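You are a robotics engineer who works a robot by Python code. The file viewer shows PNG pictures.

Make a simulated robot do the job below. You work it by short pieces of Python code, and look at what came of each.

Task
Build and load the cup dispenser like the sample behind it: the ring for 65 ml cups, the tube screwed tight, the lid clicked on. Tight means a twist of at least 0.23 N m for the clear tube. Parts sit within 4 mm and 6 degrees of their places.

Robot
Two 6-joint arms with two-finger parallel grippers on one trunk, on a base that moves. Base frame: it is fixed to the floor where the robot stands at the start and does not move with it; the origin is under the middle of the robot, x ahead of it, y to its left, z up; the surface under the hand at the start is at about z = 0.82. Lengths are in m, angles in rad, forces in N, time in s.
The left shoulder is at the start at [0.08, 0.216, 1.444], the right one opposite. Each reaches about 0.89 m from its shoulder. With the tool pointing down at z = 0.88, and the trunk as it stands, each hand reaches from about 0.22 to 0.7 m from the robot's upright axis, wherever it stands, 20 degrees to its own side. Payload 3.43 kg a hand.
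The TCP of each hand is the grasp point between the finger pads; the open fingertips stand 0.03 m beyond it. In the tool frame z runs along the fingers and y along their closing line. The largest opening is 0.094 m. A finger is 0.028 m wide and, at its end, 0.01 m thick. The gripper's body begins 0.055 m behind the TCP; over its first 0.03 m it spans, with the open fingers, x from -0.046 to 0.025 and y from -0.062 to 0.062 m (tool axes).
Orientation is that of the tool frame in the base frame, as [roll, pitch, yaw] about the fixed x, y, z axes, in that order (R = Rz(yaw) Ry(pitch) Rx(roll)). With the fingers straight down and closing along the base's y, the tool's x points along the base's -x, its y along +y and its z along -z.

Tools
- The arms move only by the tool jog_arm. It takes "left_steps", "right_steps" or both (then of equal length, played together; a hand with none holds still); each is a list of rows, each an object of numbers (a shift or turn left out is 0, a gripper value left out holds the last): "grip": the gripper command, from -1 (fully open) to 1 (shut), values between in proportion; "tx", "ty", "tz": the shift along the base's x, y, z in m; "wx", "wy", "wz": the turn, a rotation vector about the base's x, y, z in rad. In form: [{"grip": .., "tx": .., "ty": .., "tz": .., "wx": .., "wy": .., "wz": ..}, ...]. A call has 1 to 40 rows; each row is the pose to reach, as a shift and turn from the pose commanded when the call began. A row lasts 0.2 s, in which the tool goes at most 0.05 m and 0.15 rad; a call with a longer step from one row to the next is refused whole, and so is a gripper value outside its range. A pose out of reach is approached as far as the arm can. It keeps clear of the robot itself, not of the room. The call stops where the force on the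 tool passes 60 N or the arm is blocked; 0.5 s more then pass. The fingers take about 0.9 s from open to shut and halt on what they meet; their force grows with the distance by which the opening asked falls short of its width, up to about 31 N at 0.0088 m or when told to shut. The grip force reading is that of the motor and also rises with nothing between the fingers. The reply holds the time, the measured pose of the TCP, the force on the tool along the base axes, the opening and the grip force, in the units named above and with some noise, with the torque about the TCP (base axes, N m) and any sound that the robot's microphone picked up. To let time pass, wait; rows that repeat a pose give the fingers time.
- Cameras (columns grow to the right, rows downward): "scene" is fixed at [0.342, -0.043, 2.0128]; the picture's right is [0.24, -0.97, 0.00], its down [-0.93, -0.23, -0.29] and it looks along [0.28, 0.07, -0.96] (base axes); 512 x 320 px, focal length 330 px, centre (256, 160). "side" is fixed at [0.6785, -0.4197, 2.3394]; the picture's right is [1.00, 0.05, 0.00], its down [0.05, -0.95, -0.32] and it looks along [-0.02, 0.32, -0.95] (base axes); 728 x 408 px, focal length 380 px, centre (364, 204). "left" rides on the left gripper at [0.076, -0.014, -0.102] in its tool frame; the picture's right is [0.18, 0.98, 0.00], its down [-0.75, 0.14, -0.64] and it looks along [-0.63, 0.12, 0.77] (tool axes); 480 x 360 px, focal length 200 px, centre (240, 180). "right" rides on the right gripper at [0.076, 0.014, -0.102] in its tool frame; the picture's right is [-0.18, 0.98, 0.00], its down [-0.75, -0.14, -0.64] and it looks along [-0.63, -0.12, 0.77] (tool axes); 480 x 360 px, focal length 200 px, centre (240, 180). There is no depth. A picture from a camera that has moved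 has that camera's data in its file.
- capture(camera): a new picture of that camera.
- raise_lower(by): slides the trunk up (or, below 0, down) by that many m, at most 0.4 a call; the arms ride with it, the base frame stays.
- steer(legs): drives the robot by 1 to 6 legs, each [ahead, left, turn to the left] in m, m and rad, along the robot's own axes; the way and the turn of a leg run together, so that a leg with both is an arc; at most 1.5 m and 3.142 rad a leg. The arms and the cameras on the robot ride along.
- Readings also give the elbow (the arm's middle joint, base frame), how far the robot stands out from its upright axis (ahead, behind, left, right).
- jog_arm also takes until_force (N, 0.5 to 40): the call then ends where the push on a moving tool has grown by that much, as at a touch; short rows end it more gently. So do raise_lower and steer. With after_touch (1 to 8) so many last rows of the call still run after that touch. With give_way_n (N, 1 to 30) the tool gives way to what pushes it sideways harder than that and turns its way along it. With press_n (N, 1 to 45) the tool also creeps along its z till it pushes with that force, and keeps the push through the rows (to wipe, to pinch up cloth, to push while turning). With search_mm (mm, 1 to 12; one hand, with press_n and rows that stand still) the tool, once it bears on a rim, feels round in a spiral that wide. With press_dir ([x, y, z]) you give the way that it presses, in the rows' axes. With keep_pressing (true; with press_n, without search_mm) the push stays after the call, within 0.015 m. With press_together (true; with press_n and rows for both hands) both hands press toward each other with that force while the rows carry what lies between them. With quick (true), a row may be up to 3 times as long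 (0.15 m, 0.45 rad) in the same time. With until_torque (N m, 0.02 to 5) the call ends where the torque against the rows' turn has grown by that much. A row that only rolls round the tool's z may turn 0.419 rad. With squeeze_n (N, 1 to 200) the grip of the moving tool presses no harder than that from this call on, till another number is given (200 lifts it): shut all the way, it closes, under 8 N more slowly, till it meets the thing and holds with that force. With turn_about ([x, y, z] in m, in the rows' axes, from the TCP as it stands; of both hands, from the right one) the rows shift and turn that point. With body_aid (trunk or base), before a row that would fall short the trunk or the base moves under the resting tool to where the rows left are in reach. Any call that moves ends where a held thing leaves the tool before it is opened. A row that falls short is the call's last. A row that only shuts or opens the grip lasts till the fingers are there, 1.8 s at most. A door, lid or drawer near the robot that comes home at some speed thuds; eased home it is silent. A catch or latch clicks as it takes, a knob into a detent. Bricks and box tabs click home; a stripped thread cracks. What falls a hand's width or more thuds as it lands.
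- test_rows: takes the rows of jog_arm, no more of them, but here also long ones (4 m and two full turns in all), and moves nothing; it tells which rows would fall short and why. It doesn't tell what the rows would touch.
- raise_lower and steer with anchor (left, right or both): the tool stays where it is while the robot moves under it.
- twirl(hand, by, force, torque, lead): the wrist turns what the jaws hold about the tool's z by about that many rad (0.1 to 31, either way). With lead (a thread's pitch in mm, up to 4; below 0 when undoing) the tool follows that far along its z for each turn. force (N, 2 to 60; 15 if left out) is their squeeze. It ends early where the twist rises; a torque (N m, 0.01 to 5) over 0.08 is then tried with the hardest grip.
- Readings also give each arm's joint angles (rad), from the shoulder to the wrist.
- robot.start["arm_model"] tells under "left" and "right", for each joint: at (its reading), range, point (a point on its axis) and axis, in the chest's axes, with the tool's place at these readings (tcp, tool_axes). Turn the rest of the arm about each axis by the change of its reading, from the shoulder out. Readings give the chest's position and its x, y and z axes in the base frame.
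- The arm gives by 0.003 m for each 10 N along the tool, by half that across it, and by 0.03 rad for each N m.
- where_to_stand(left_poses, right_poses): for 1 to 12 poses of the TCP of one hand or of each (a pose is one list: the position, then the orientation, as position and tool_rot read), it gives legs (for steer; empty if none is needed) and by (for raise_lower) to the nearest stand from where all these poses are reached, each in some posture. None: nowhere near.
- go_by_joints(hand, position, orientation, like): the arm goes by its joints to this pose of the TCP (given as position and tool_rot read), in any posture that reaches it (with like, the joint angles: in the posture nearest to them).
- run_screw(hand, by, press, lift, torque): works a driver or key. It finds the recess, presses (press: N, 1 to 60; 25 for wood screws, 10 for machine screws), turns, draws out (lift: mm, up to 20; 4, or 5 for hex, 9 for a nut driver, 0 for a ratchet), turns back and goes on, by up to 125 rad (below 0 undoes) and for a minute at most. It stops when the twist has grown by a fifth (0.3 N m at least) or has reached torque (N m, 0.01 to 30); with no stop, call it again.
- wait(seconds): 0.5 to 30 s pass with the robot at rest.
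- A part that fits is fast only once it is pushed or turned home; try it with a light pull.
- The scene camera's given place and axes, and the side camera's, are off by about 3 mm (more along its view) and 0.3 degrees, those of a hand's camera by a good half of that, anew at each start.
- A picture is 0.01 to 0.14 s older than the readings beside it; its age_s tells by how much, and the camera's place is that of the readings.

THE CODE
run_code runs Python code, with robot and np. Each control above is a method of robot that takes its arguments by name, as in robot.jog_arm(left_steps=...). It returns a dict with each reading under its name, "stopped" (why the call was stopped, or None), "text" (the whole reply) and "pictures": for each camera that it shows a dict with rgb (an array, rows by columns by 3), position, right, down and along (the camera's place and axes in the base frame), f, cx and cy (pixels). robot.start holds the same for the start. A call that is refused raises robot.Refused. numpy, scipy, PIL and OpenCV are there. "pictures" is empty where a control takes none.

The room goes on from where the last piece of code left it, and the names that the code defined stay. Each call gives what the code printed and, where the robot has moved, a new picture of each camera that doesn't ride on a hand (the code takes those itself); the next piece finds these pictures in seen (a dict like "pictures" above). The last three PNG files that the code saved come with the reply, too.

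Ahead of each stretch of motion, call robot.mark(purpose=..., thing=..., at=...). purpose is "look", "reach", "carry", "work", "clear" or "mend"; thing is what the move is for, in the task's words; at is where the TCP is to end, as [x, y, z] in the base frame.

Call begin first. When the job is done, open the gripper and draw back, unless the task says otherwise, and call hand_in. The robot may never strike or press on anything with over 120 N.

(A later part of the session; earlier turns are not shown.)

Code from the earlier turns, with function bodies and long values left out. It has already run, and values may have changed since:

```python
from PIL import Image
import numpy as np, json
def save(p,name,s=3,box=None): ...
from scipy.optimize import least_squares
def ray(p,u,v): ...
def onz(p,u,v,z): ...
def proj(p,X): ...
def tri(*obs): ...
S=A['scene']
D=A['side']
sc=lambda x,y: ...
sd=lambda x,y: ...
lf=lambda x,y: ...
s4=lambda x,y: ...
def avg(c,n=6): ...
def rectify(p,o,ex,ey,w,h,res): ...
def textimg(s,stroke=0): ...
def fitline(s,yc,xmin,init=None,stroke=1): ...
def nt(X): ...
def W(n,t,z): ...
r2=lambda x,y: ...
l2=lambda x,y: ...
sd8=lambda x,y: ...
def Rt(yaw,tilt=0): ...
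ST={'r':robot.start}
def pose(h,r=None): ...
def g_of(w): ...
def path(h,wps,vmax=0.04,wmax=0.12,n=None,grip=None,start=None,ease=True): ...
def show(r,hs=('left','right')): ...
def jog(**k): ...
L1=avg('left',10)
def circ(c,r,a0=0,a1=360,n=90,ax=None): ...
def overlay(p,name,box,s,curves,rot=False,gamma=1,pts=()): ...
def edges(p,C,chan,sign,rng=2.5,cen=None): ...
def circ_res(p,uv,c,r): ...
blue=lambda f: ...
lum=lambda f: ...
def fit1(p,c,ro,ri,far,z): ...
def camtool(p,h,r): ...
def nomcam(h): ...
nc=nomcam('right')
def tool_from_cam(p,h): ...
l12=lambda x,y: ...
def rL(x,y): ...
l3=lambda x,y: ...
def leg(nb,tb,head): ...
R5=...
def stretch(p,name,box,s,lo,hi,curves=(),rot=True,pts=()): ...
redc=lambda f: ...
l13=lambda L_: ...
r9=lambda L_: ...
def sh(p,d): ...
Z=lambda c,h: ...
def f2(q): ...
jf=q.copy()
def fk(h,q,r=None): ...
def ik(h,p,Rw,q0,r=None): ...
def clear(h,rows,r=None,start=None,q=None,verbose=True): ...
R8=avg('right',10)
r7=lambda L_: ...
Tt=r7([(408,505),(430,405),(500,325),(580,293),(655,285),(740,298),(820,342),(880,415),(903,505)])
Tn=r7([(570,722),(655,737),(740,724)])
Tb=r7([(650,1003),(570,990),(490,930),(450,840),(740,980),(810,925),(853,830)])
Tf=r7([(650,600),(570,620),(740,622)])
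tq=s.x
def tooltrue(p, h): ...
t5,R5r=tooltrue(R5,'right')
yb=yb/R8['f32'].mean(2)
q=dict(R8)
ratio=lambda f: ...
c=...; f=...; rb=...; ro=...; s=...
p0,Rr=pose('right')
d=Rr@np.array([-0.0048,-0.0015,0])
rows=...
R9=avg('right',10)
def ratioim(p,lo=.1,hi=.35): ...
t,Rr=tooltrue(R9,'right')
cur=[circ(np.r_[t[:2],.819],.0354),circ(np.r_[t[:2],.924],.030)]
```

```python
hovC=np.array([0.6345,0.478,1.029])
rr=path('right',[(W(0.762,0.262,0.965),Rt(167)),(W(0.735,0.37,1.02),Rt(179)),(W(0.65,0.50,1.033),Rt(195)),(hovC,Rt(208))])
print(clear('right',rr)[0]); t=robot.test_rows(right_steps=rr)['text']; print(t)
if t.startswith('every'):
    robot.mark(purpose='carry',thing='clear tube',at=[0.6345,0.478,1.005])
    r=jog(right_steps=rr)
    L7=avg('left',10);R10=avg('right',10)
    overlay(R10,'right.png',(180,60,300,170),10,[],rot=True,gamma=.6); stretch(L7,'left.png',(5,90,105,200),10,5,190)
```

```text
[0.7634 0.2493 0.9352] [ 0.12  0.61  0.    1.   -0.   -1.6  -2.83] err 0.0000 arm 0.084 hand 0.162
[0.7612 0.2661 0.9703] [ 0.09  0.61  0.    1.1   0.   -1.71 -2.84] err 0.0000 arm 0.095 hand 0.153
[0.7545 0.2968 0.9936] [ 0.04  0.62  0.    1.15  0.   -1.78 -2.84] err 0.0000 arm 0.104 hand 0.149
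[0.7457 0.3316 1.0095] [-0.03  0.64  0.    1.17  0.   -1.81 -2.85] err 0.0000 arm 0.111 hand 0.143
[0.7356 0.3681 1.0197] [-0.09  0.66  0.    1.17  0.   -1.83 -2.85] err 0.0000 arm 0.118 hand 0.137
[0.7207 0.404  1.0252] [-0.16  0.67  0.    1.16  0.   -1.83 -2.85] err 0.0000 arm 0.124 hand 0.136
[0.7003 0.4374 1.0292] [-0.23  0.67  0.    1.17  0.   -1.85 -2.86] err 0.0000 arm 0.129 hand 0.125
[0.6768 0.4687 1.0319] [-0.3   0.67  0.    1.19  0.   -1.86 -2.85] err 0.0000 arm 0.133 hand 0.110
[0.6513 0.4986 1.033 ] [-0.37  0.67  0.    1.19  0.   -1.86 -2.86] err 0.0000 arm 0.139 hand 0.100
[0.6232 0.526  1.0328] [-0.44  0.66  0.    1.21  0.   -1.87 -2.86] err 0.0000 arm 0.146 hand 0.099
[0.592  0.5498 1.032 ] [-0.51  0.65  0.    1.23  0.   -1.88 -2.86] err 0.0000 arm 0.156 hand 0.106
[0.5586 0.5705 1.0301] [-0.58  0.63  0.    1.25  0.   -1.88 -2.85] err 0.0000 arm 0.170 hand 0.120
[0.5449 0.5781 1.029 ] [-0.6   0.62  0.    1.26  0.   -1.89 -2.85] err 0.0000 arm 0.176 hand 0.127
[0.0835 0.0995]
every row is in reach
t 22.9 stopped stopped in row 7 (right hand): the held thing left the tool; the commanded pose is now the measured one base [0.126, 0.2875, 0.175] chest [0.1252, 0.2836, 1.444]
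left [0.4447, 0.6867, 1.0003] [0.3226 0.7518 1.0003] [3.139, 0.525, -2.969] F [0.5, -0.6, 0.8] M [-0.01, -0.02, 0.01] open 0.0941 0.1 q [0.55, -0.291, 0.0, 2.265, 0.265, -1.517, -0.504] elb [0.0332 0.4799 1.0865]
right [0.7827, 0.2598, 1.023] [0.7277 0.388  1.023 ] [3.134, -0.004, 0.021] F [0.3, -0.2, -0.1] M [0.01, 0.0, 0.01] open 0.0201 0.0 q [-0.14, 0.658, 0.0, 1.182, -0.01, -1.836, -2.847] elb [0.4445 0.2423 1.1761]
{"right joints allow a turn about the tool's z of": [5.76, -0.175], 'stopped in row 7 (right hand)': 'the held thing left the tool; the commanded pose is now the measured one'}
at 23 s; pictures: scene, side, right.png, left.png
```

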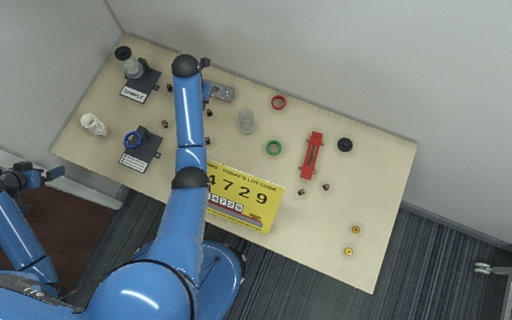

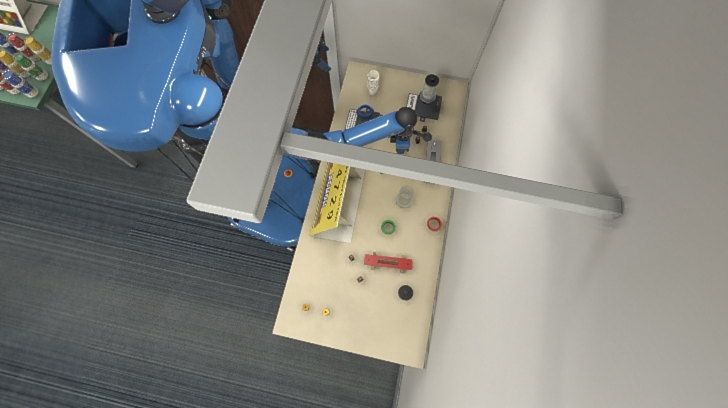

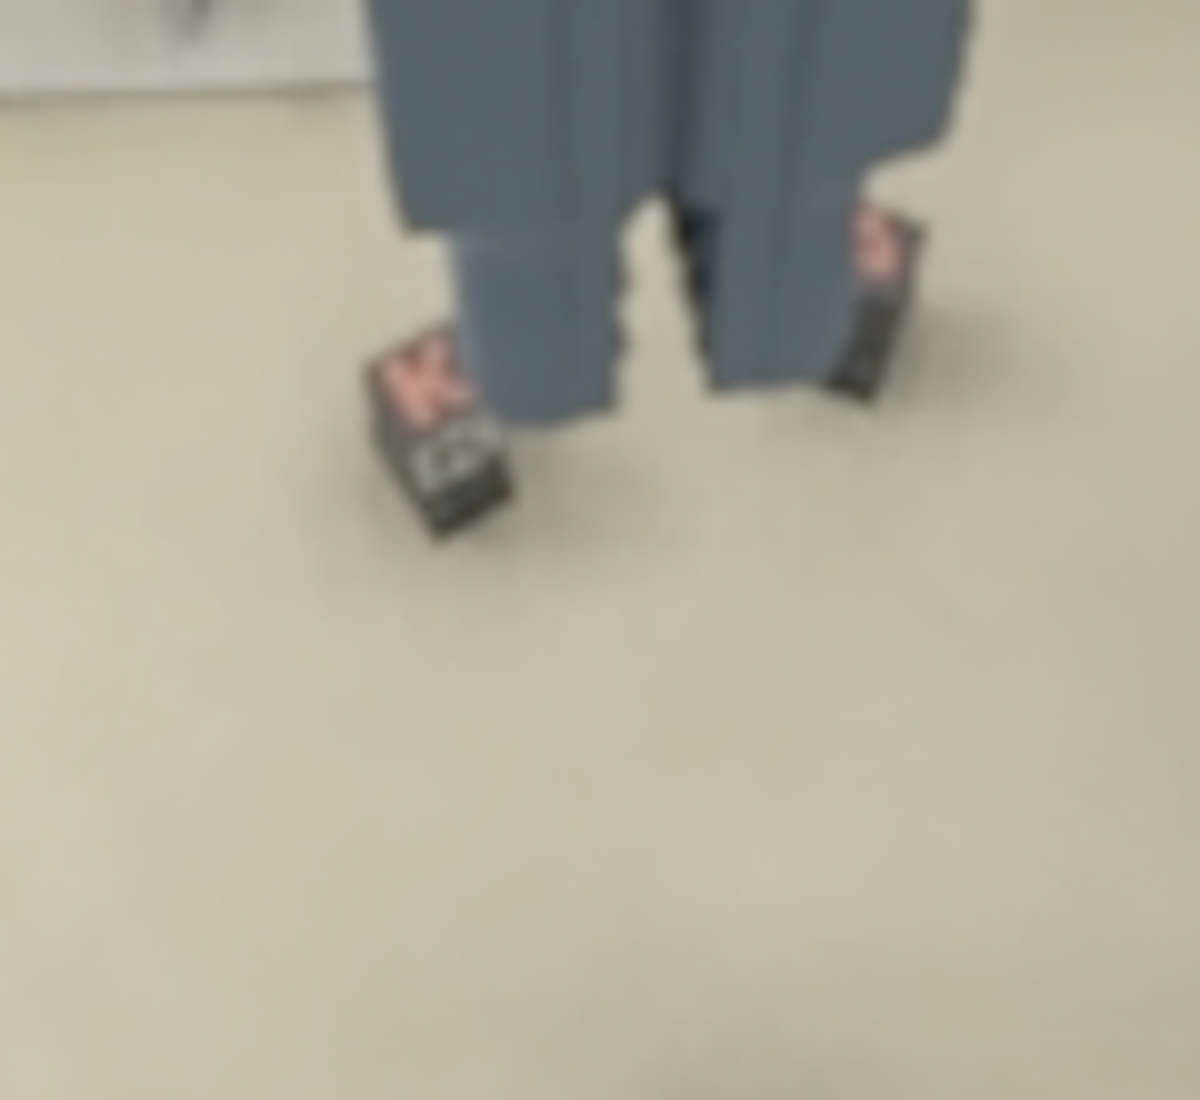

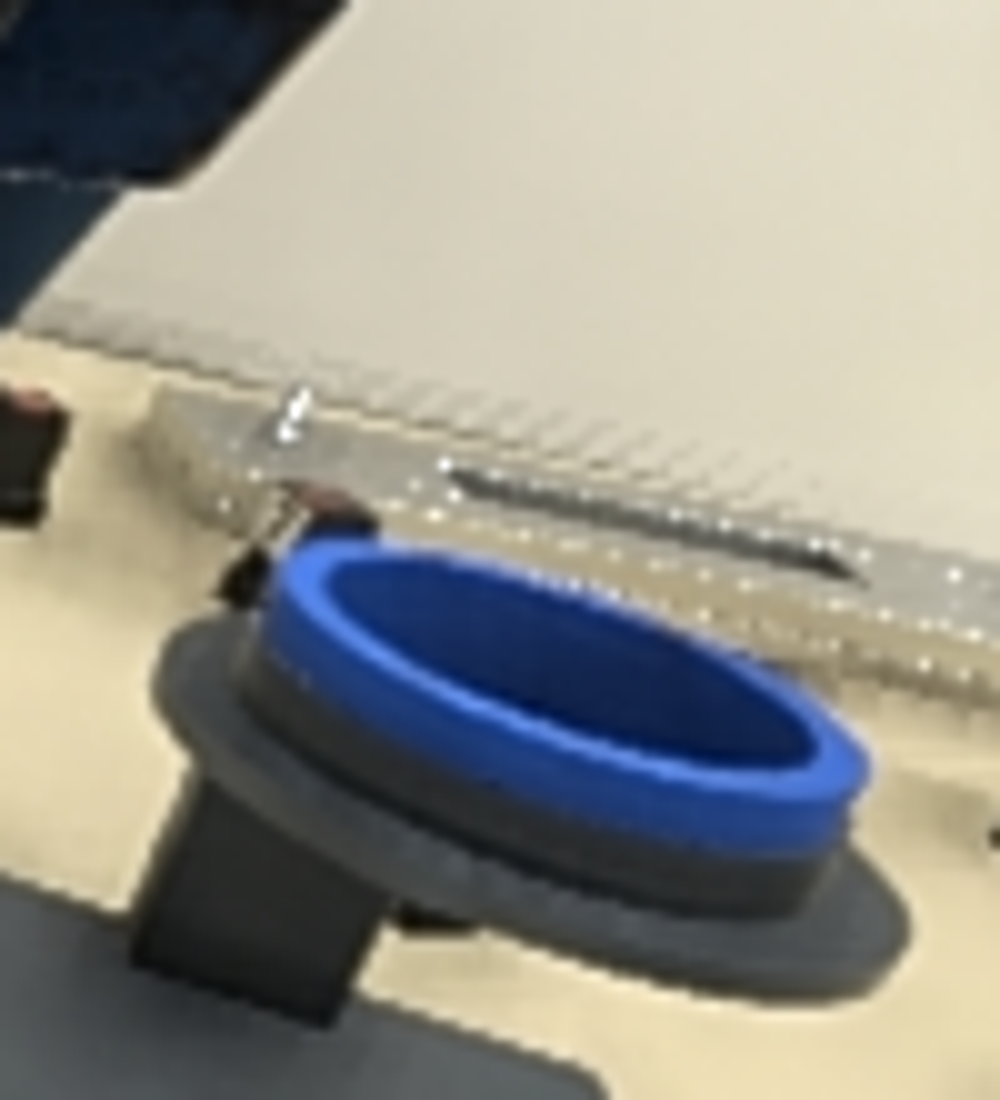

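```python
print(r['text'][:400])
S2=avg('scene',8);D2=avg('side',8); R10=avg('right',8)
a=Image.fromarray(S['rgb']).crop((200,85,300,165)).resize((700,560),Image.BICUBIC); b=Image.fromarray(S2['rgb']).crop((200,85,300,165)).resize((700,560),Image.BICUBIC)
c_=Image.fromarray(D['rgb']).crop((360,165,460,245)).resize((700,560),Image.BICUBIC); d_=Image.fromarray(D2['rgb']).crop((360,165,460,245)).resize((700,560),Image.BICUBIC)
im=Image.new('RGB',(1400,1120)); im.paste(a,(0,0)); im.paste(b,(700,0)); im.paste(c_,(0,560)); im.paste(d_,(700,560)); im.save('cmp.png')
save(R10,'right.png',3)
```

```text
clock: 22.9
left_position: [0.4447, 0.6867, 1.0003]
left_tool_rot: [3.139, 0.525, -2.969]
left_contact_force: [0.5, -0.6, 0.8]
left_torque: [-0.01, -0.02, 0.01]
left_opening: 0.0941
left_grasp_force: 0.1
left_joint angles: [0.55, -0.291, 0.0, 2.265, 0.265, -1.517, -0.504]
left_elbow: [0.1136, 0.4674, 1.0865]
right_position: [0.7827, 0.2598, 1.023]
right_tool_rot: [3.134, -0.004, 0.021]
right_conta
at 23 s; pictures: cmp.png, right.png
```

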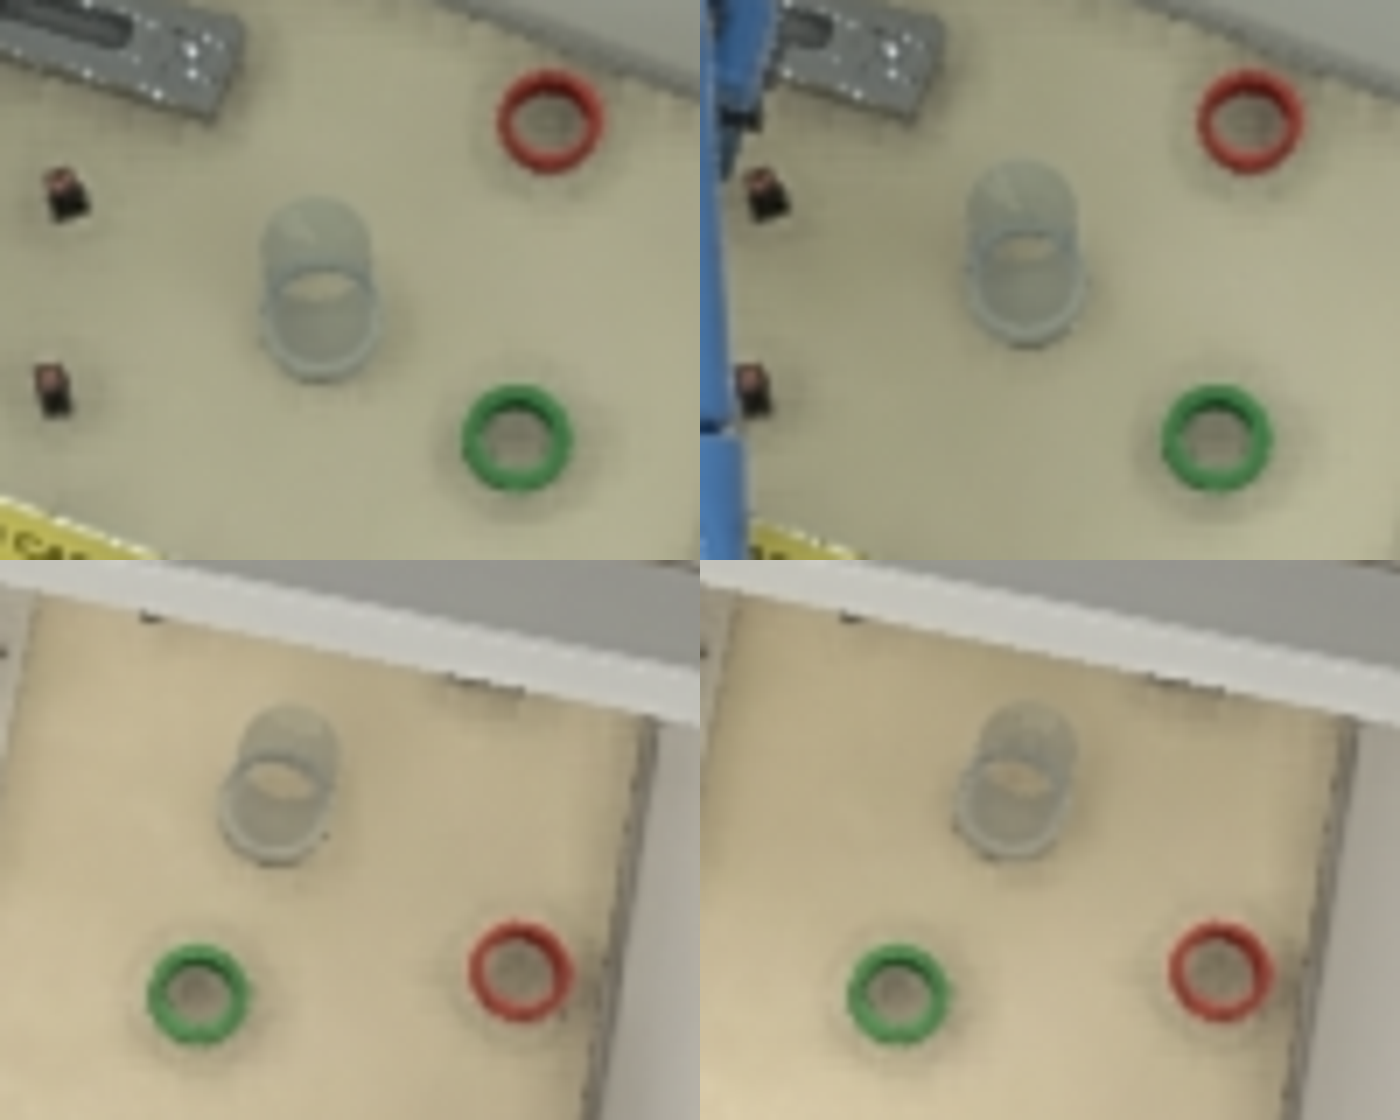

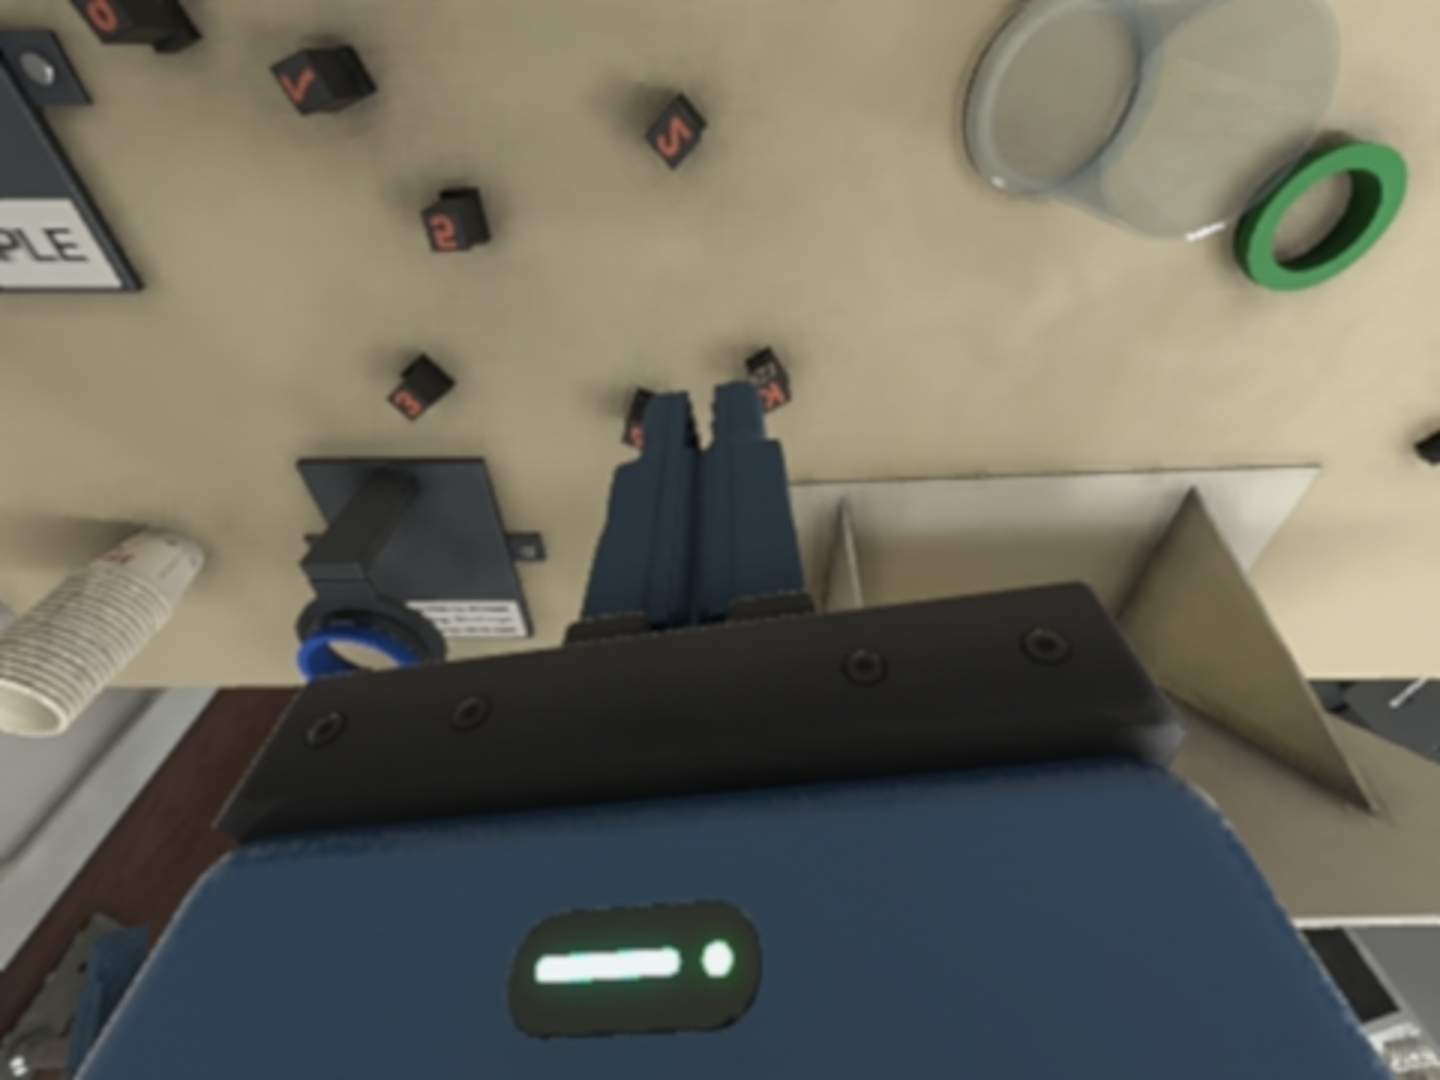

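```python
hovT=np.array([0.8155,0.1165,0.970])
rr=path('right',[(hovT,Rt(166))],grip=-1,n=6)
print(clear('right',rr,verbose=False)[0]); t=robot.test_rows(right_steps=rr+[{**rr[-1],'tz':rr[-1]['tz']-0.055}])['text']; print(t)
robot.mark(purpose='mend',thing='clear tube',at=[0.8155,0.1165,0.916])
r=jog(right_steps=rr)
R11=avg('right',10)
def fit_tube(p,c,yaw,zb=.819,verbose=True):
    c=np.array(c,float); ro=.03; rb=.0354
    for it in range(4):
        rg=[6,4,2.5,2.5][it]
        E1=edges(p,circ(c,ro,yaw-110,yaw+110,50),ratio,1,rg,c); E2=edges(p,circ(c,ro-.0015,yaw+155,yaw+205,12),ratio,-1,rg,c)
        cb=np.r_[c[:2],zb]; E3=edges(p,circ(cb,rb,yaw+115,yaw+245,25),ratio,1,rg,cb)
        f=lambda q:np.r_[circ_res(p,E1,q[:3],q[3]),circ_res(p,E2,q[:3],q[3]-.0015),circ_res(p,E3,np.r_[q[:2],zb],q[4]),(q[4]-.0354)/.0005,(q[3]-.0301)/.0003]
        s=least_squares(f,np.r_[c,ro,rb],x_scale=.001,loss='soft_l1',f_scale=.3); c=s.x[:3];ro=s.x[3];rb=s.x[4]
    print(s.x,np.std(s.fun)); return s.x
tq=fit_tube(R11,[0.8175,0.1194,0.924],166)
t,Rr=tooltrue(R11,'right'); tin=Rr.T@(tq[:3]-t); print('tube in tool',tin)
overlay(ratioim(R11),'right.png',(150,50,330,210),6,[circ(np.r_[tq[:2],.819],tq[4]),circ(tq[:3],tq[3])],rot=True)
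overlay(R11,'r2.png',(120,50,360,230),5,[],rot=True,gamma=.6)
```

```text
[0.1044 0.1355]
every row is in reach
t 25.2 stopped None base [0.126, 0.2874, 0.175] chest [0.1254, 0.2872, 1.4428]
left [0.4435, 0.6886, 0.9981] [0.3211 0.7535 0.9981] [3.141, 0.525, -2.968] F [0.3, -1.0, 0.1] M [0.03, -0.02, 0.02] open 0.0941 0.0 q [0.55, -0.291, 0.0, 2.265, 0.264, -1.517, -0.504] elb [0.0332 0.4799 1.0865]
right [0.8157, 0.1169, 0.9687] [0.7843 0.2527 0.9687] [-3.141, 0.001, -0.244] F [0.0, -0.1, 0.4] M [0.0, -0.04, -0.05] open 0.0934 0.1 q [0.124, 0.672, 0.0, 0.99, 0.0, -1.662, -2.845] elb [0.4715 0.1855 1.1805]
{"right joints allow a turn about the tool's z of": [5.76, -0.175]}
[0.8167 0.118  0.9229 0.0301 0.0354] 0.22244134720113268
tube in tool [0.0007 0.0014 0.047 ]
at 25 s; pictures: scene, side, right.png, r2.png
```

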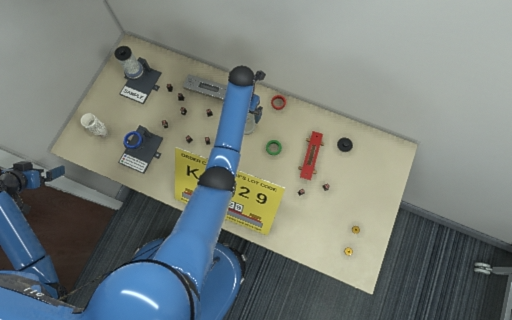

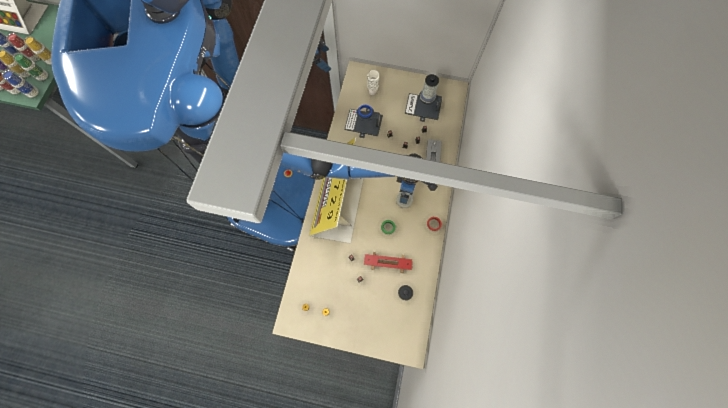

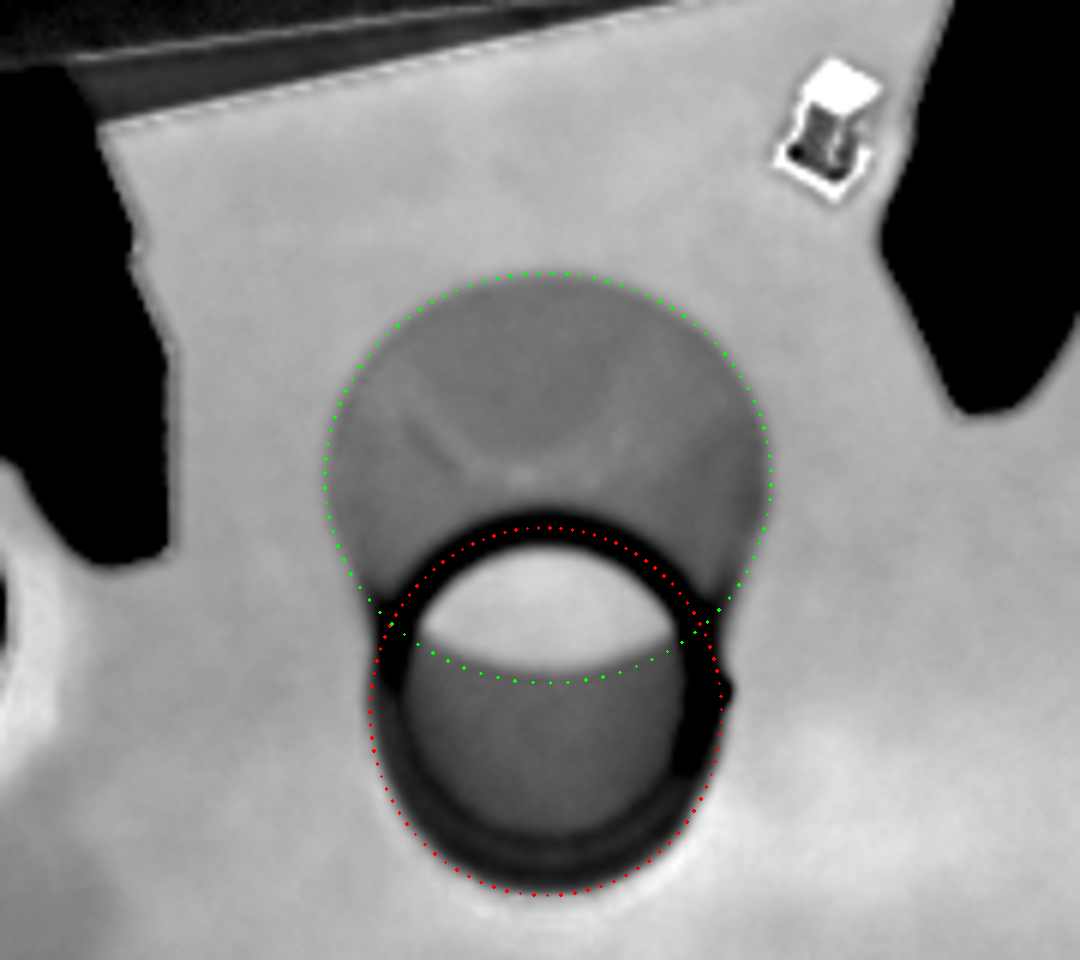

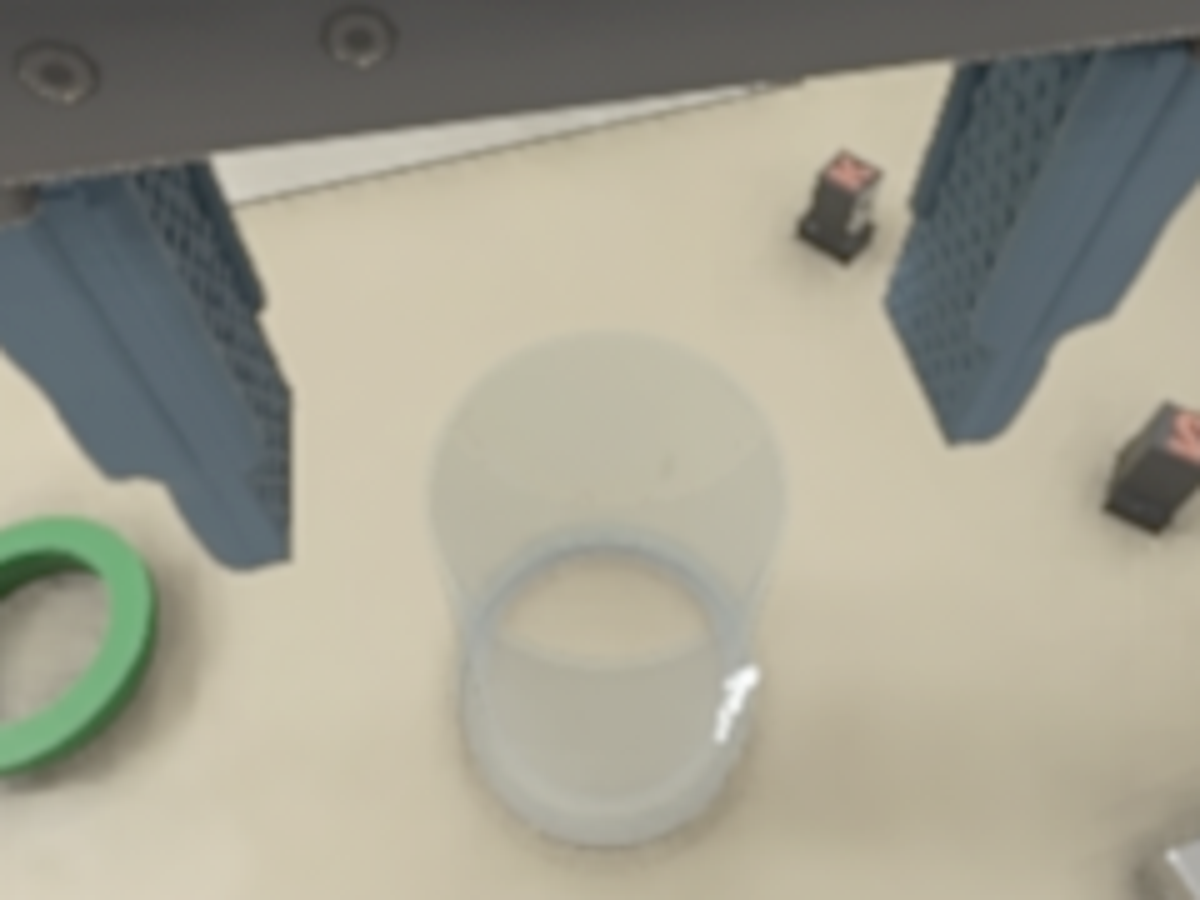

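```python
# where is the step on the fingers?
f=lambda q:np.r_[proj(nc,[q[0],q[1]-.0025,q[2]])-[306.8,169.4],proj(nc,[q[0],-q[1]-.0025,q[2]])-[178,188.4]]
s=least_squares(f,[-.02,.047,0.01],x_scale=.001); print('finger step',s.x,s.fun)
p0,Rr=pose('right'); d=Rr@np.array([0.0010,0.0014,0]); d[2]=-0.046
robot.mark(purpose='mend',thing='clear tube',at=(p0+d).tolist())
rows=[dict(tx=d[0],ty=d[1],tz=d[2]*k,grip=g_of(w)) for k,w in [(0.3,0.086),(0.7,0.078),(1,0.072)]]+[dict(tx=d[0],ty=d[1],tz=d[2],grip=1)]
r=jog(right_steps=rows,squeeze_n=20)
R12=avg('right',6)
if abs(r['right_opening']-0.06)<0.003:
    robot.mark(purpose='carry',thing='clear tube',at=[0.6345,0.478,1.012])
    r=jog(right_steps=[dict(tz=0.003),dict(tz=0.008),dict(tz=0.015)])
R13=avg('right',8)
t,Rr=tooltrue(R13,'right')
cur=[circ(t+Rr@[0,0,.106],.0354),circ(t+Rr@[0,0,.001],.030)]
overlay(R12,'r1.png',(150,60,330,230),5,[],rot=True); overlay(R13,'right.png',(150,60,330,230),5,cur,rot=True); overlay(ratioim(R13),'r2.png',(150,60,330,230),5,cur,rot=True)
```

```text
finger step [-0.0111  0.0454  0.0046] [ 0.021   0.1447 -0.0227 -0.1565]
t 27.1 stopped None base [0.126, 0.2874, 0.175] chest [0.1252, 0.2868, 1.4428]
left [0.4434, 0.6883, 0.9983] [0.3211 0.7532 0.9983] [3.141, 0.525, -2.968] F [0.4, 0.0, -0.8] M [-0.05, -0.01, 0.0] open 0.0941 0.0 q [0.55, -0.291, 0.0, 2.265, 0.264, -1.517, -0.504] elb [0.0332 0.4799 1.0865]
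right [0.8153, 0.1164, 0.9245] [0.784  0.2521 0.9245] [-3.141, 0.001, -0.244] F [0.0, -0.8, 1.1] M [0.0, 0.0, -0.01] open 0.0598 18.0 q [0.126, 0.695, 0.0, 0.808, 0.0, -1.501, -2.845] elb [0.4782 0.1833 1.19  ]
{"right joints allow a turn about the tool's z of": [5.76, -0.175]}
t 28.1 stopped None base [0.126, 0.2874, 0.175] chest [0.1254, 0.2867, 1.4428]
left [0.4435, 0.6883, 0.9983] [0.3212 0.7532 0.9983] [3.141, 0.525, -2.968] F [0.4, 0.0, -0.4] M [-0.02, 0.0, 0.03] open 0.0941 0.0 q [0.55, -0.291, 0.0, 2.265, 0.264, -1.517, -0.504] elb [0.0332 0.4799 1.0865]
right [0.8165, 0.1149, 0.94] [0.7855 0.2508 0.94  ] [-3.141, 0.001, -0.244] F [0.5, 0.5, -1.1] M [0.03, 0.02, 0.0] open 0.0596 16.8 q [0.127, 0.684, 0.0, 0.873, 0.0, -1.555, -2.847] elb [0.4739 0.1836 1.1868]
{"right joints allow a turn about the tool's z of": [5.76, -0.175]}
at 28 s; pictures: scene, side, r1.png, right.png, r2.png
```

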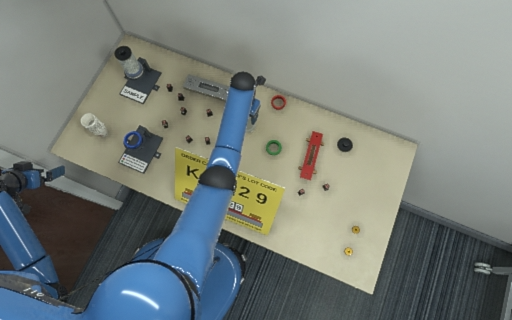

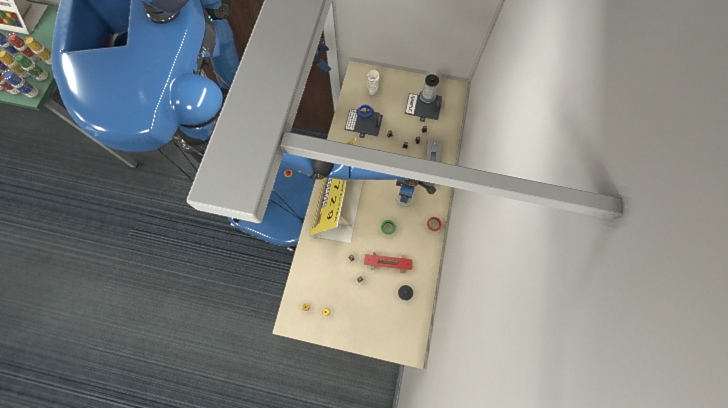

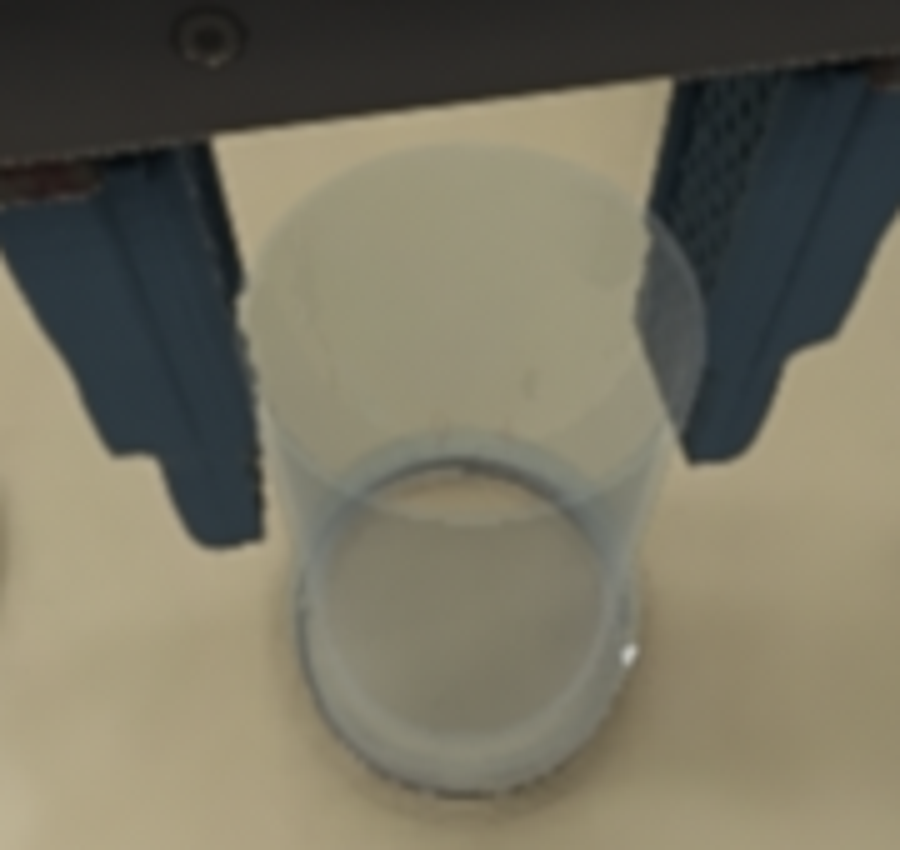

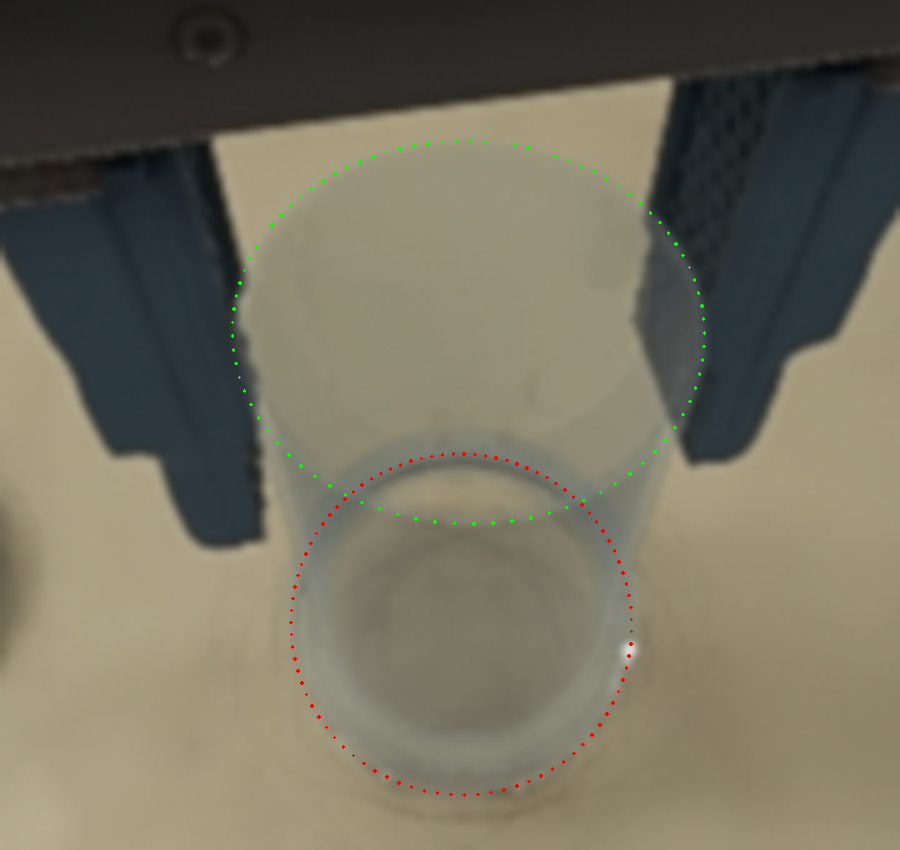

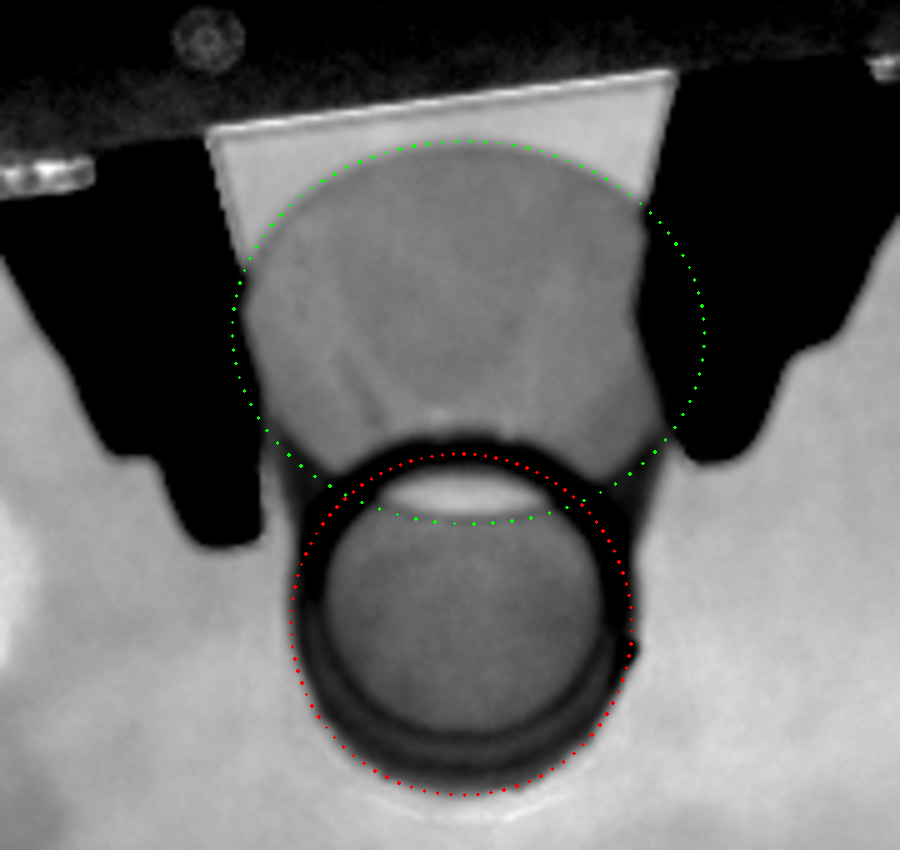

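```python
hovC=np.array([0.6345,0.478,1.037])
rr=path('right',[(W(0.775,0.28,0.985),Rt(169)),(W(0.735,0.38,1.028),Rt(180)),(W(0.65,0.50,1.041),Rt(195)),(hovC,Rt(208))],vmax=0.033)
print(clear('right',rr,verbose=False)); t=robot.test_rows(right_steps=rr)['text']; print(t)
if t.startswith('every'):
    r=jog(right_steps=rr)
    L7=avg('left',10);R14=avg('right',10)
    overlay(R14,'right.png',(185,60,295,190),9,[],rot=True,gamma=.6); stretch(L7,'left.png',(5,90,105,200),10,5,190)
```

```text
(array([0.1004, 0.1019]), array([-0.6046,  0.6237,  0.    ,  1.2888,  0.0001, -1.9126, -2.8488]))
every row is in reach
t 31.6 stopped None base [0.126, 0.2874, 0.175] chest [0.1254, 0.2868, 1.4428]
left [0.4436, 0.6883, 0.9982] [0.3213 0.7532 0.9982] [3.141, 0.525, -2.968] F [0.1, 0.1, -0.4] M [-0.03, 0.0, 0.03] open 0.0941 0.0 q [0.55, -0.291, 0.0, 2.265, 0.264, -1.517, -0.504] elb [0.0332 0.4799 1.0865]
right [0.6337, 0.48, 1.0347] [0.5438 0.5799 1.0347] [3.138, 0.002, 0.481] F [0.2, 0.2, 0.0] M [0.01, 0.01, 0.01] open 0.0596 17.2 q [-0.611, 0.63, 0.0, 1.272, -0.002, -1.904, -2.836] elb [0.3615 0.3233 1.174 ]
{"right joints allow a turn about the tool's z of": [5.76, -0.175]}
at 32 s; pictures: scene, side, right.png, left.png
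```

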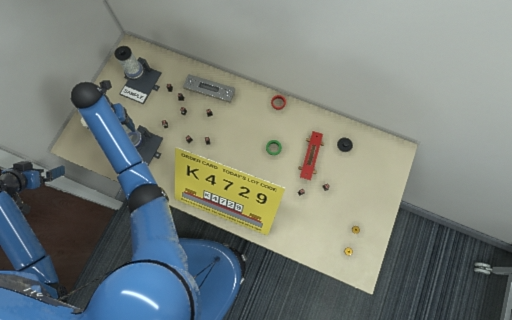

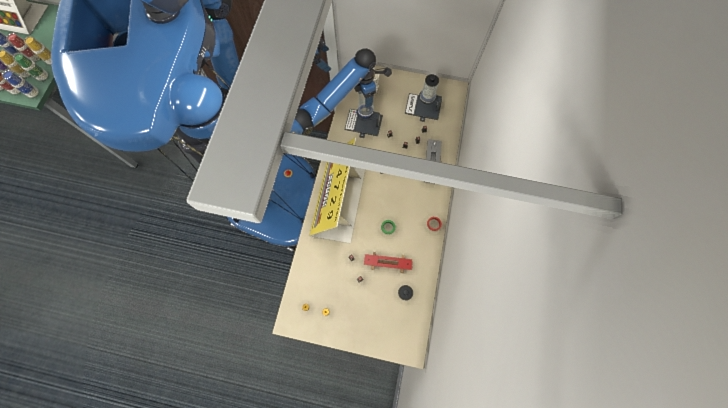

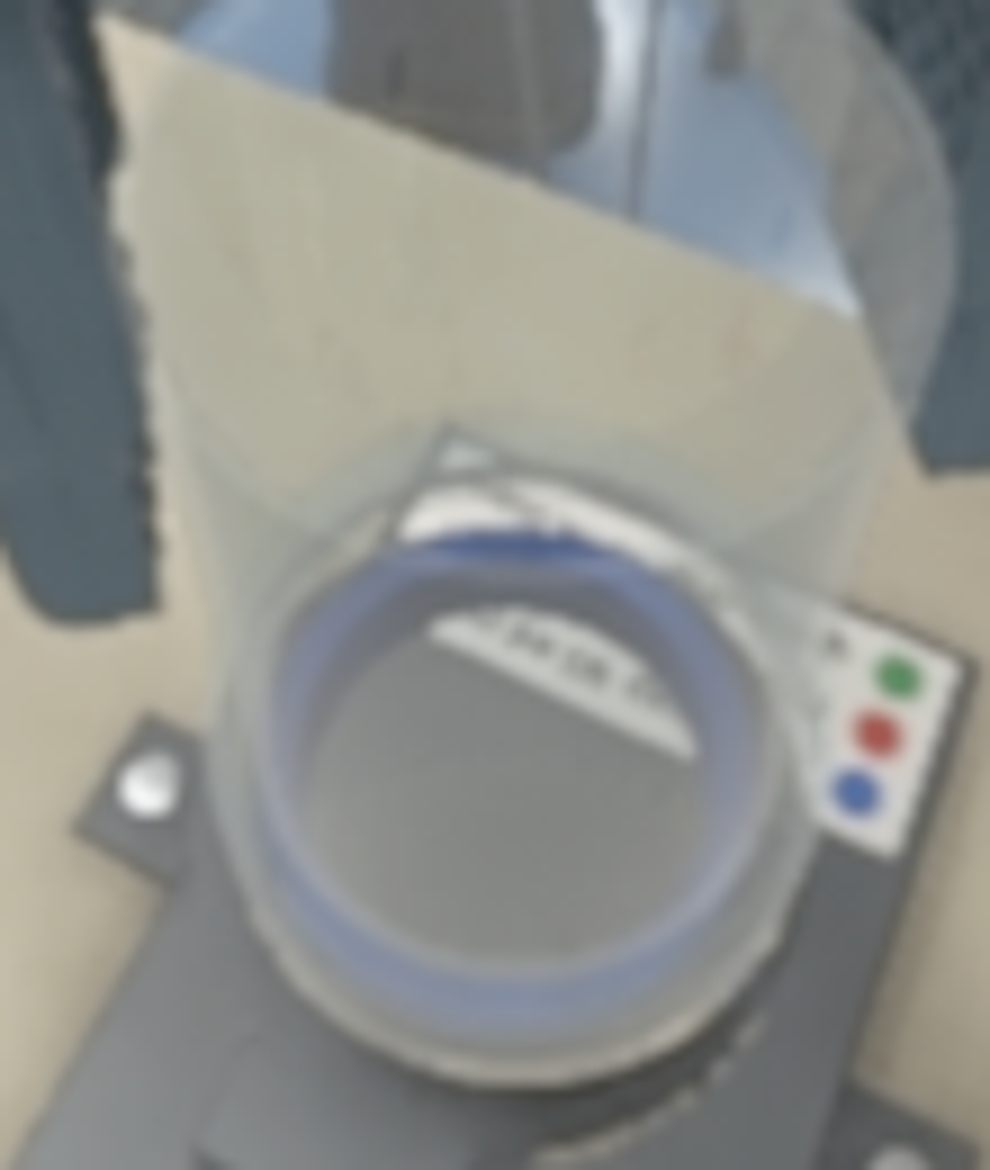

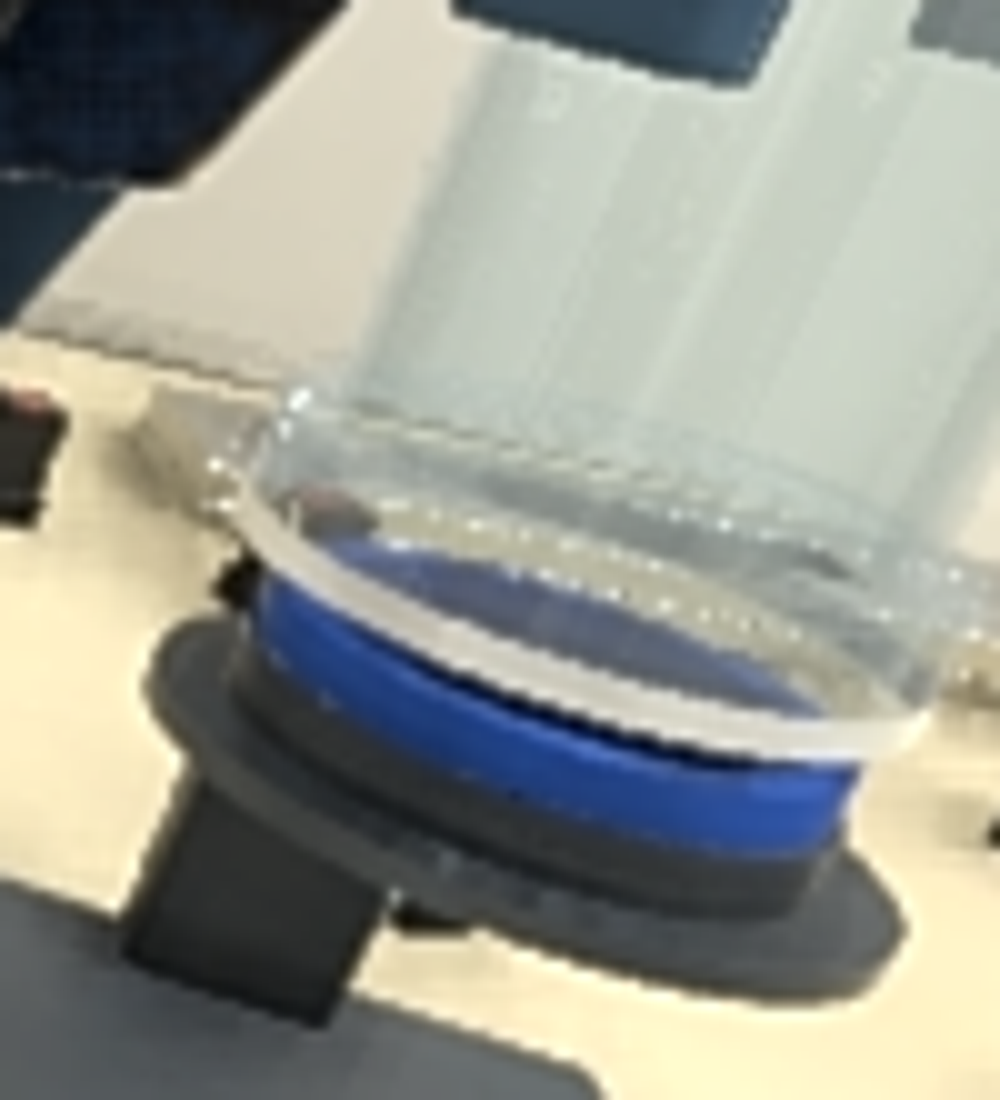

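```python
l10=lambda L_:np.array([(105-x/10,200-y/10) for x,y in L_]); r9b=lambda L_:np.array([(295-x/9,190-y/9) for x,y in L_])
Ltb=l10([(225,520),(270,575),(350,622),(450,668),(550,708),(650,738),(750,758),(830,763),(890,750),(930,718)])
Lft=l10([(143,680),(168,630),(906,930),(880,875)]); Lfb=l10([(780,1003),(650,985),(500,935),(870,985),(180,760)])
Lrb=l10([(750,855),(600,828),(450,775),(330,705),(820,848)]); Lnb=l10([(740,918),(600,895),(450,835),(300,755)])
Rtb=r9b([(210,760),(250,915),(330,1020),(430,1075),(520,1088),(620,1072),(720,1010),(785,930),(822,820)])
cr=np.array([0.6359,0.4772,0.9205])
bl=lambda f:(f[...,0]-f[...,2])/f.mean(2)
for it in range(4):
    rg=[5,3,2,2][it]
    Ero=edges(R14,circ(cr,.0297,208-95,208+95,40),bl,1,rg,cr); Eri=edges(R14,circ(cr,.0247,28-55,28+55,20),bl,-1,rg,cr)
    s=least_squares(lambda q:np.r_[circ_res(R14,Ero,np.r_[q[:2],q[2]],.0297),circ_res(R14,Eri,np.r_[q[:2],q[2]],.0247),(q[2]-.9205)/.002],cr,x_scale=.001,loss='soft_l1',f_scale=.3); cr=s.x
print('ring in R14',cr,np.std(s.fun))
t,Rr=tooltrue(R14,'right'); print('tube bottom by tool',t+Rr@[0,0,.106])
def f(q):
    tb,cc,dl=q[:3],q[3:6],q[6:9]; rt=q[9]; A_=sh(L7,dl)
    return np.r_[circ_res(R14,Rtb,tb,rt),circ_res(R14,Ero,cc+[0,0,.008],.0297)*.5,circ_res(R14,Eri,cc+[0,0,.008],.0247)*.5,
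      circ_res(A_,Ltb,tb,rt),circ_res(A_,Lft,Z(cc,.0095),.0393),circ_res(A_,Lfb,Z(cc,.0146),.0393),circ_res(A_,Lrb,cc,.0303),circ_res(A_,Lnb,Z(cc,.0095),.0309),dl/.004*.3,(rt-.0354)/.0004*.3]
s=least_squares(f,np.r_[t+Rr@[0,0,.106],cr-[0,0,.008],0,0,0,.0354],x_scale=.001,loss='soft_l1',f_scale=.4); q=s.x
print('tube',q[:3],'collar',q[3:6],'dl',q[6:9],q[9],np.std(s.fun)); off=q[3:6]-q[:3]; print('offset',off)
overlay(R14,'right.png',(185,60,295,190),9,[circ(q[:3],q[9]),circ(q[3:6]+[0,0,.008],.0297),circ(q[3:6]+[0,0,.008],.0247),circ(t+Rr@[0,0,.001],.030)],rot=True,gamma=.6,pts=np.r_[Ero,Eri])
stretch(sh(L7,q[6:9]),'left.png',(0,90,105,200),10,5,190,[circ(q[:3],q[9]),circ(q[3:6],.0303),circ(Z(q[3:6],.0146),.0393)])
```

```text
ring in R14 [0.6347 0.4814 0.9224] 0.4635197079639504
tube bottom by tool [0.6341 0.4822 0.9302]
tube [0.6355 0.483  0.9292] collar [0.6348 0.4813 0.9145] dl [0.001  0.0038 0.0002] 0.03517770982622459 0.3645121128209069
offset [-0.0007 -0.0017 -0.0147]
at 32 s; pictures: right.png, left.png
```

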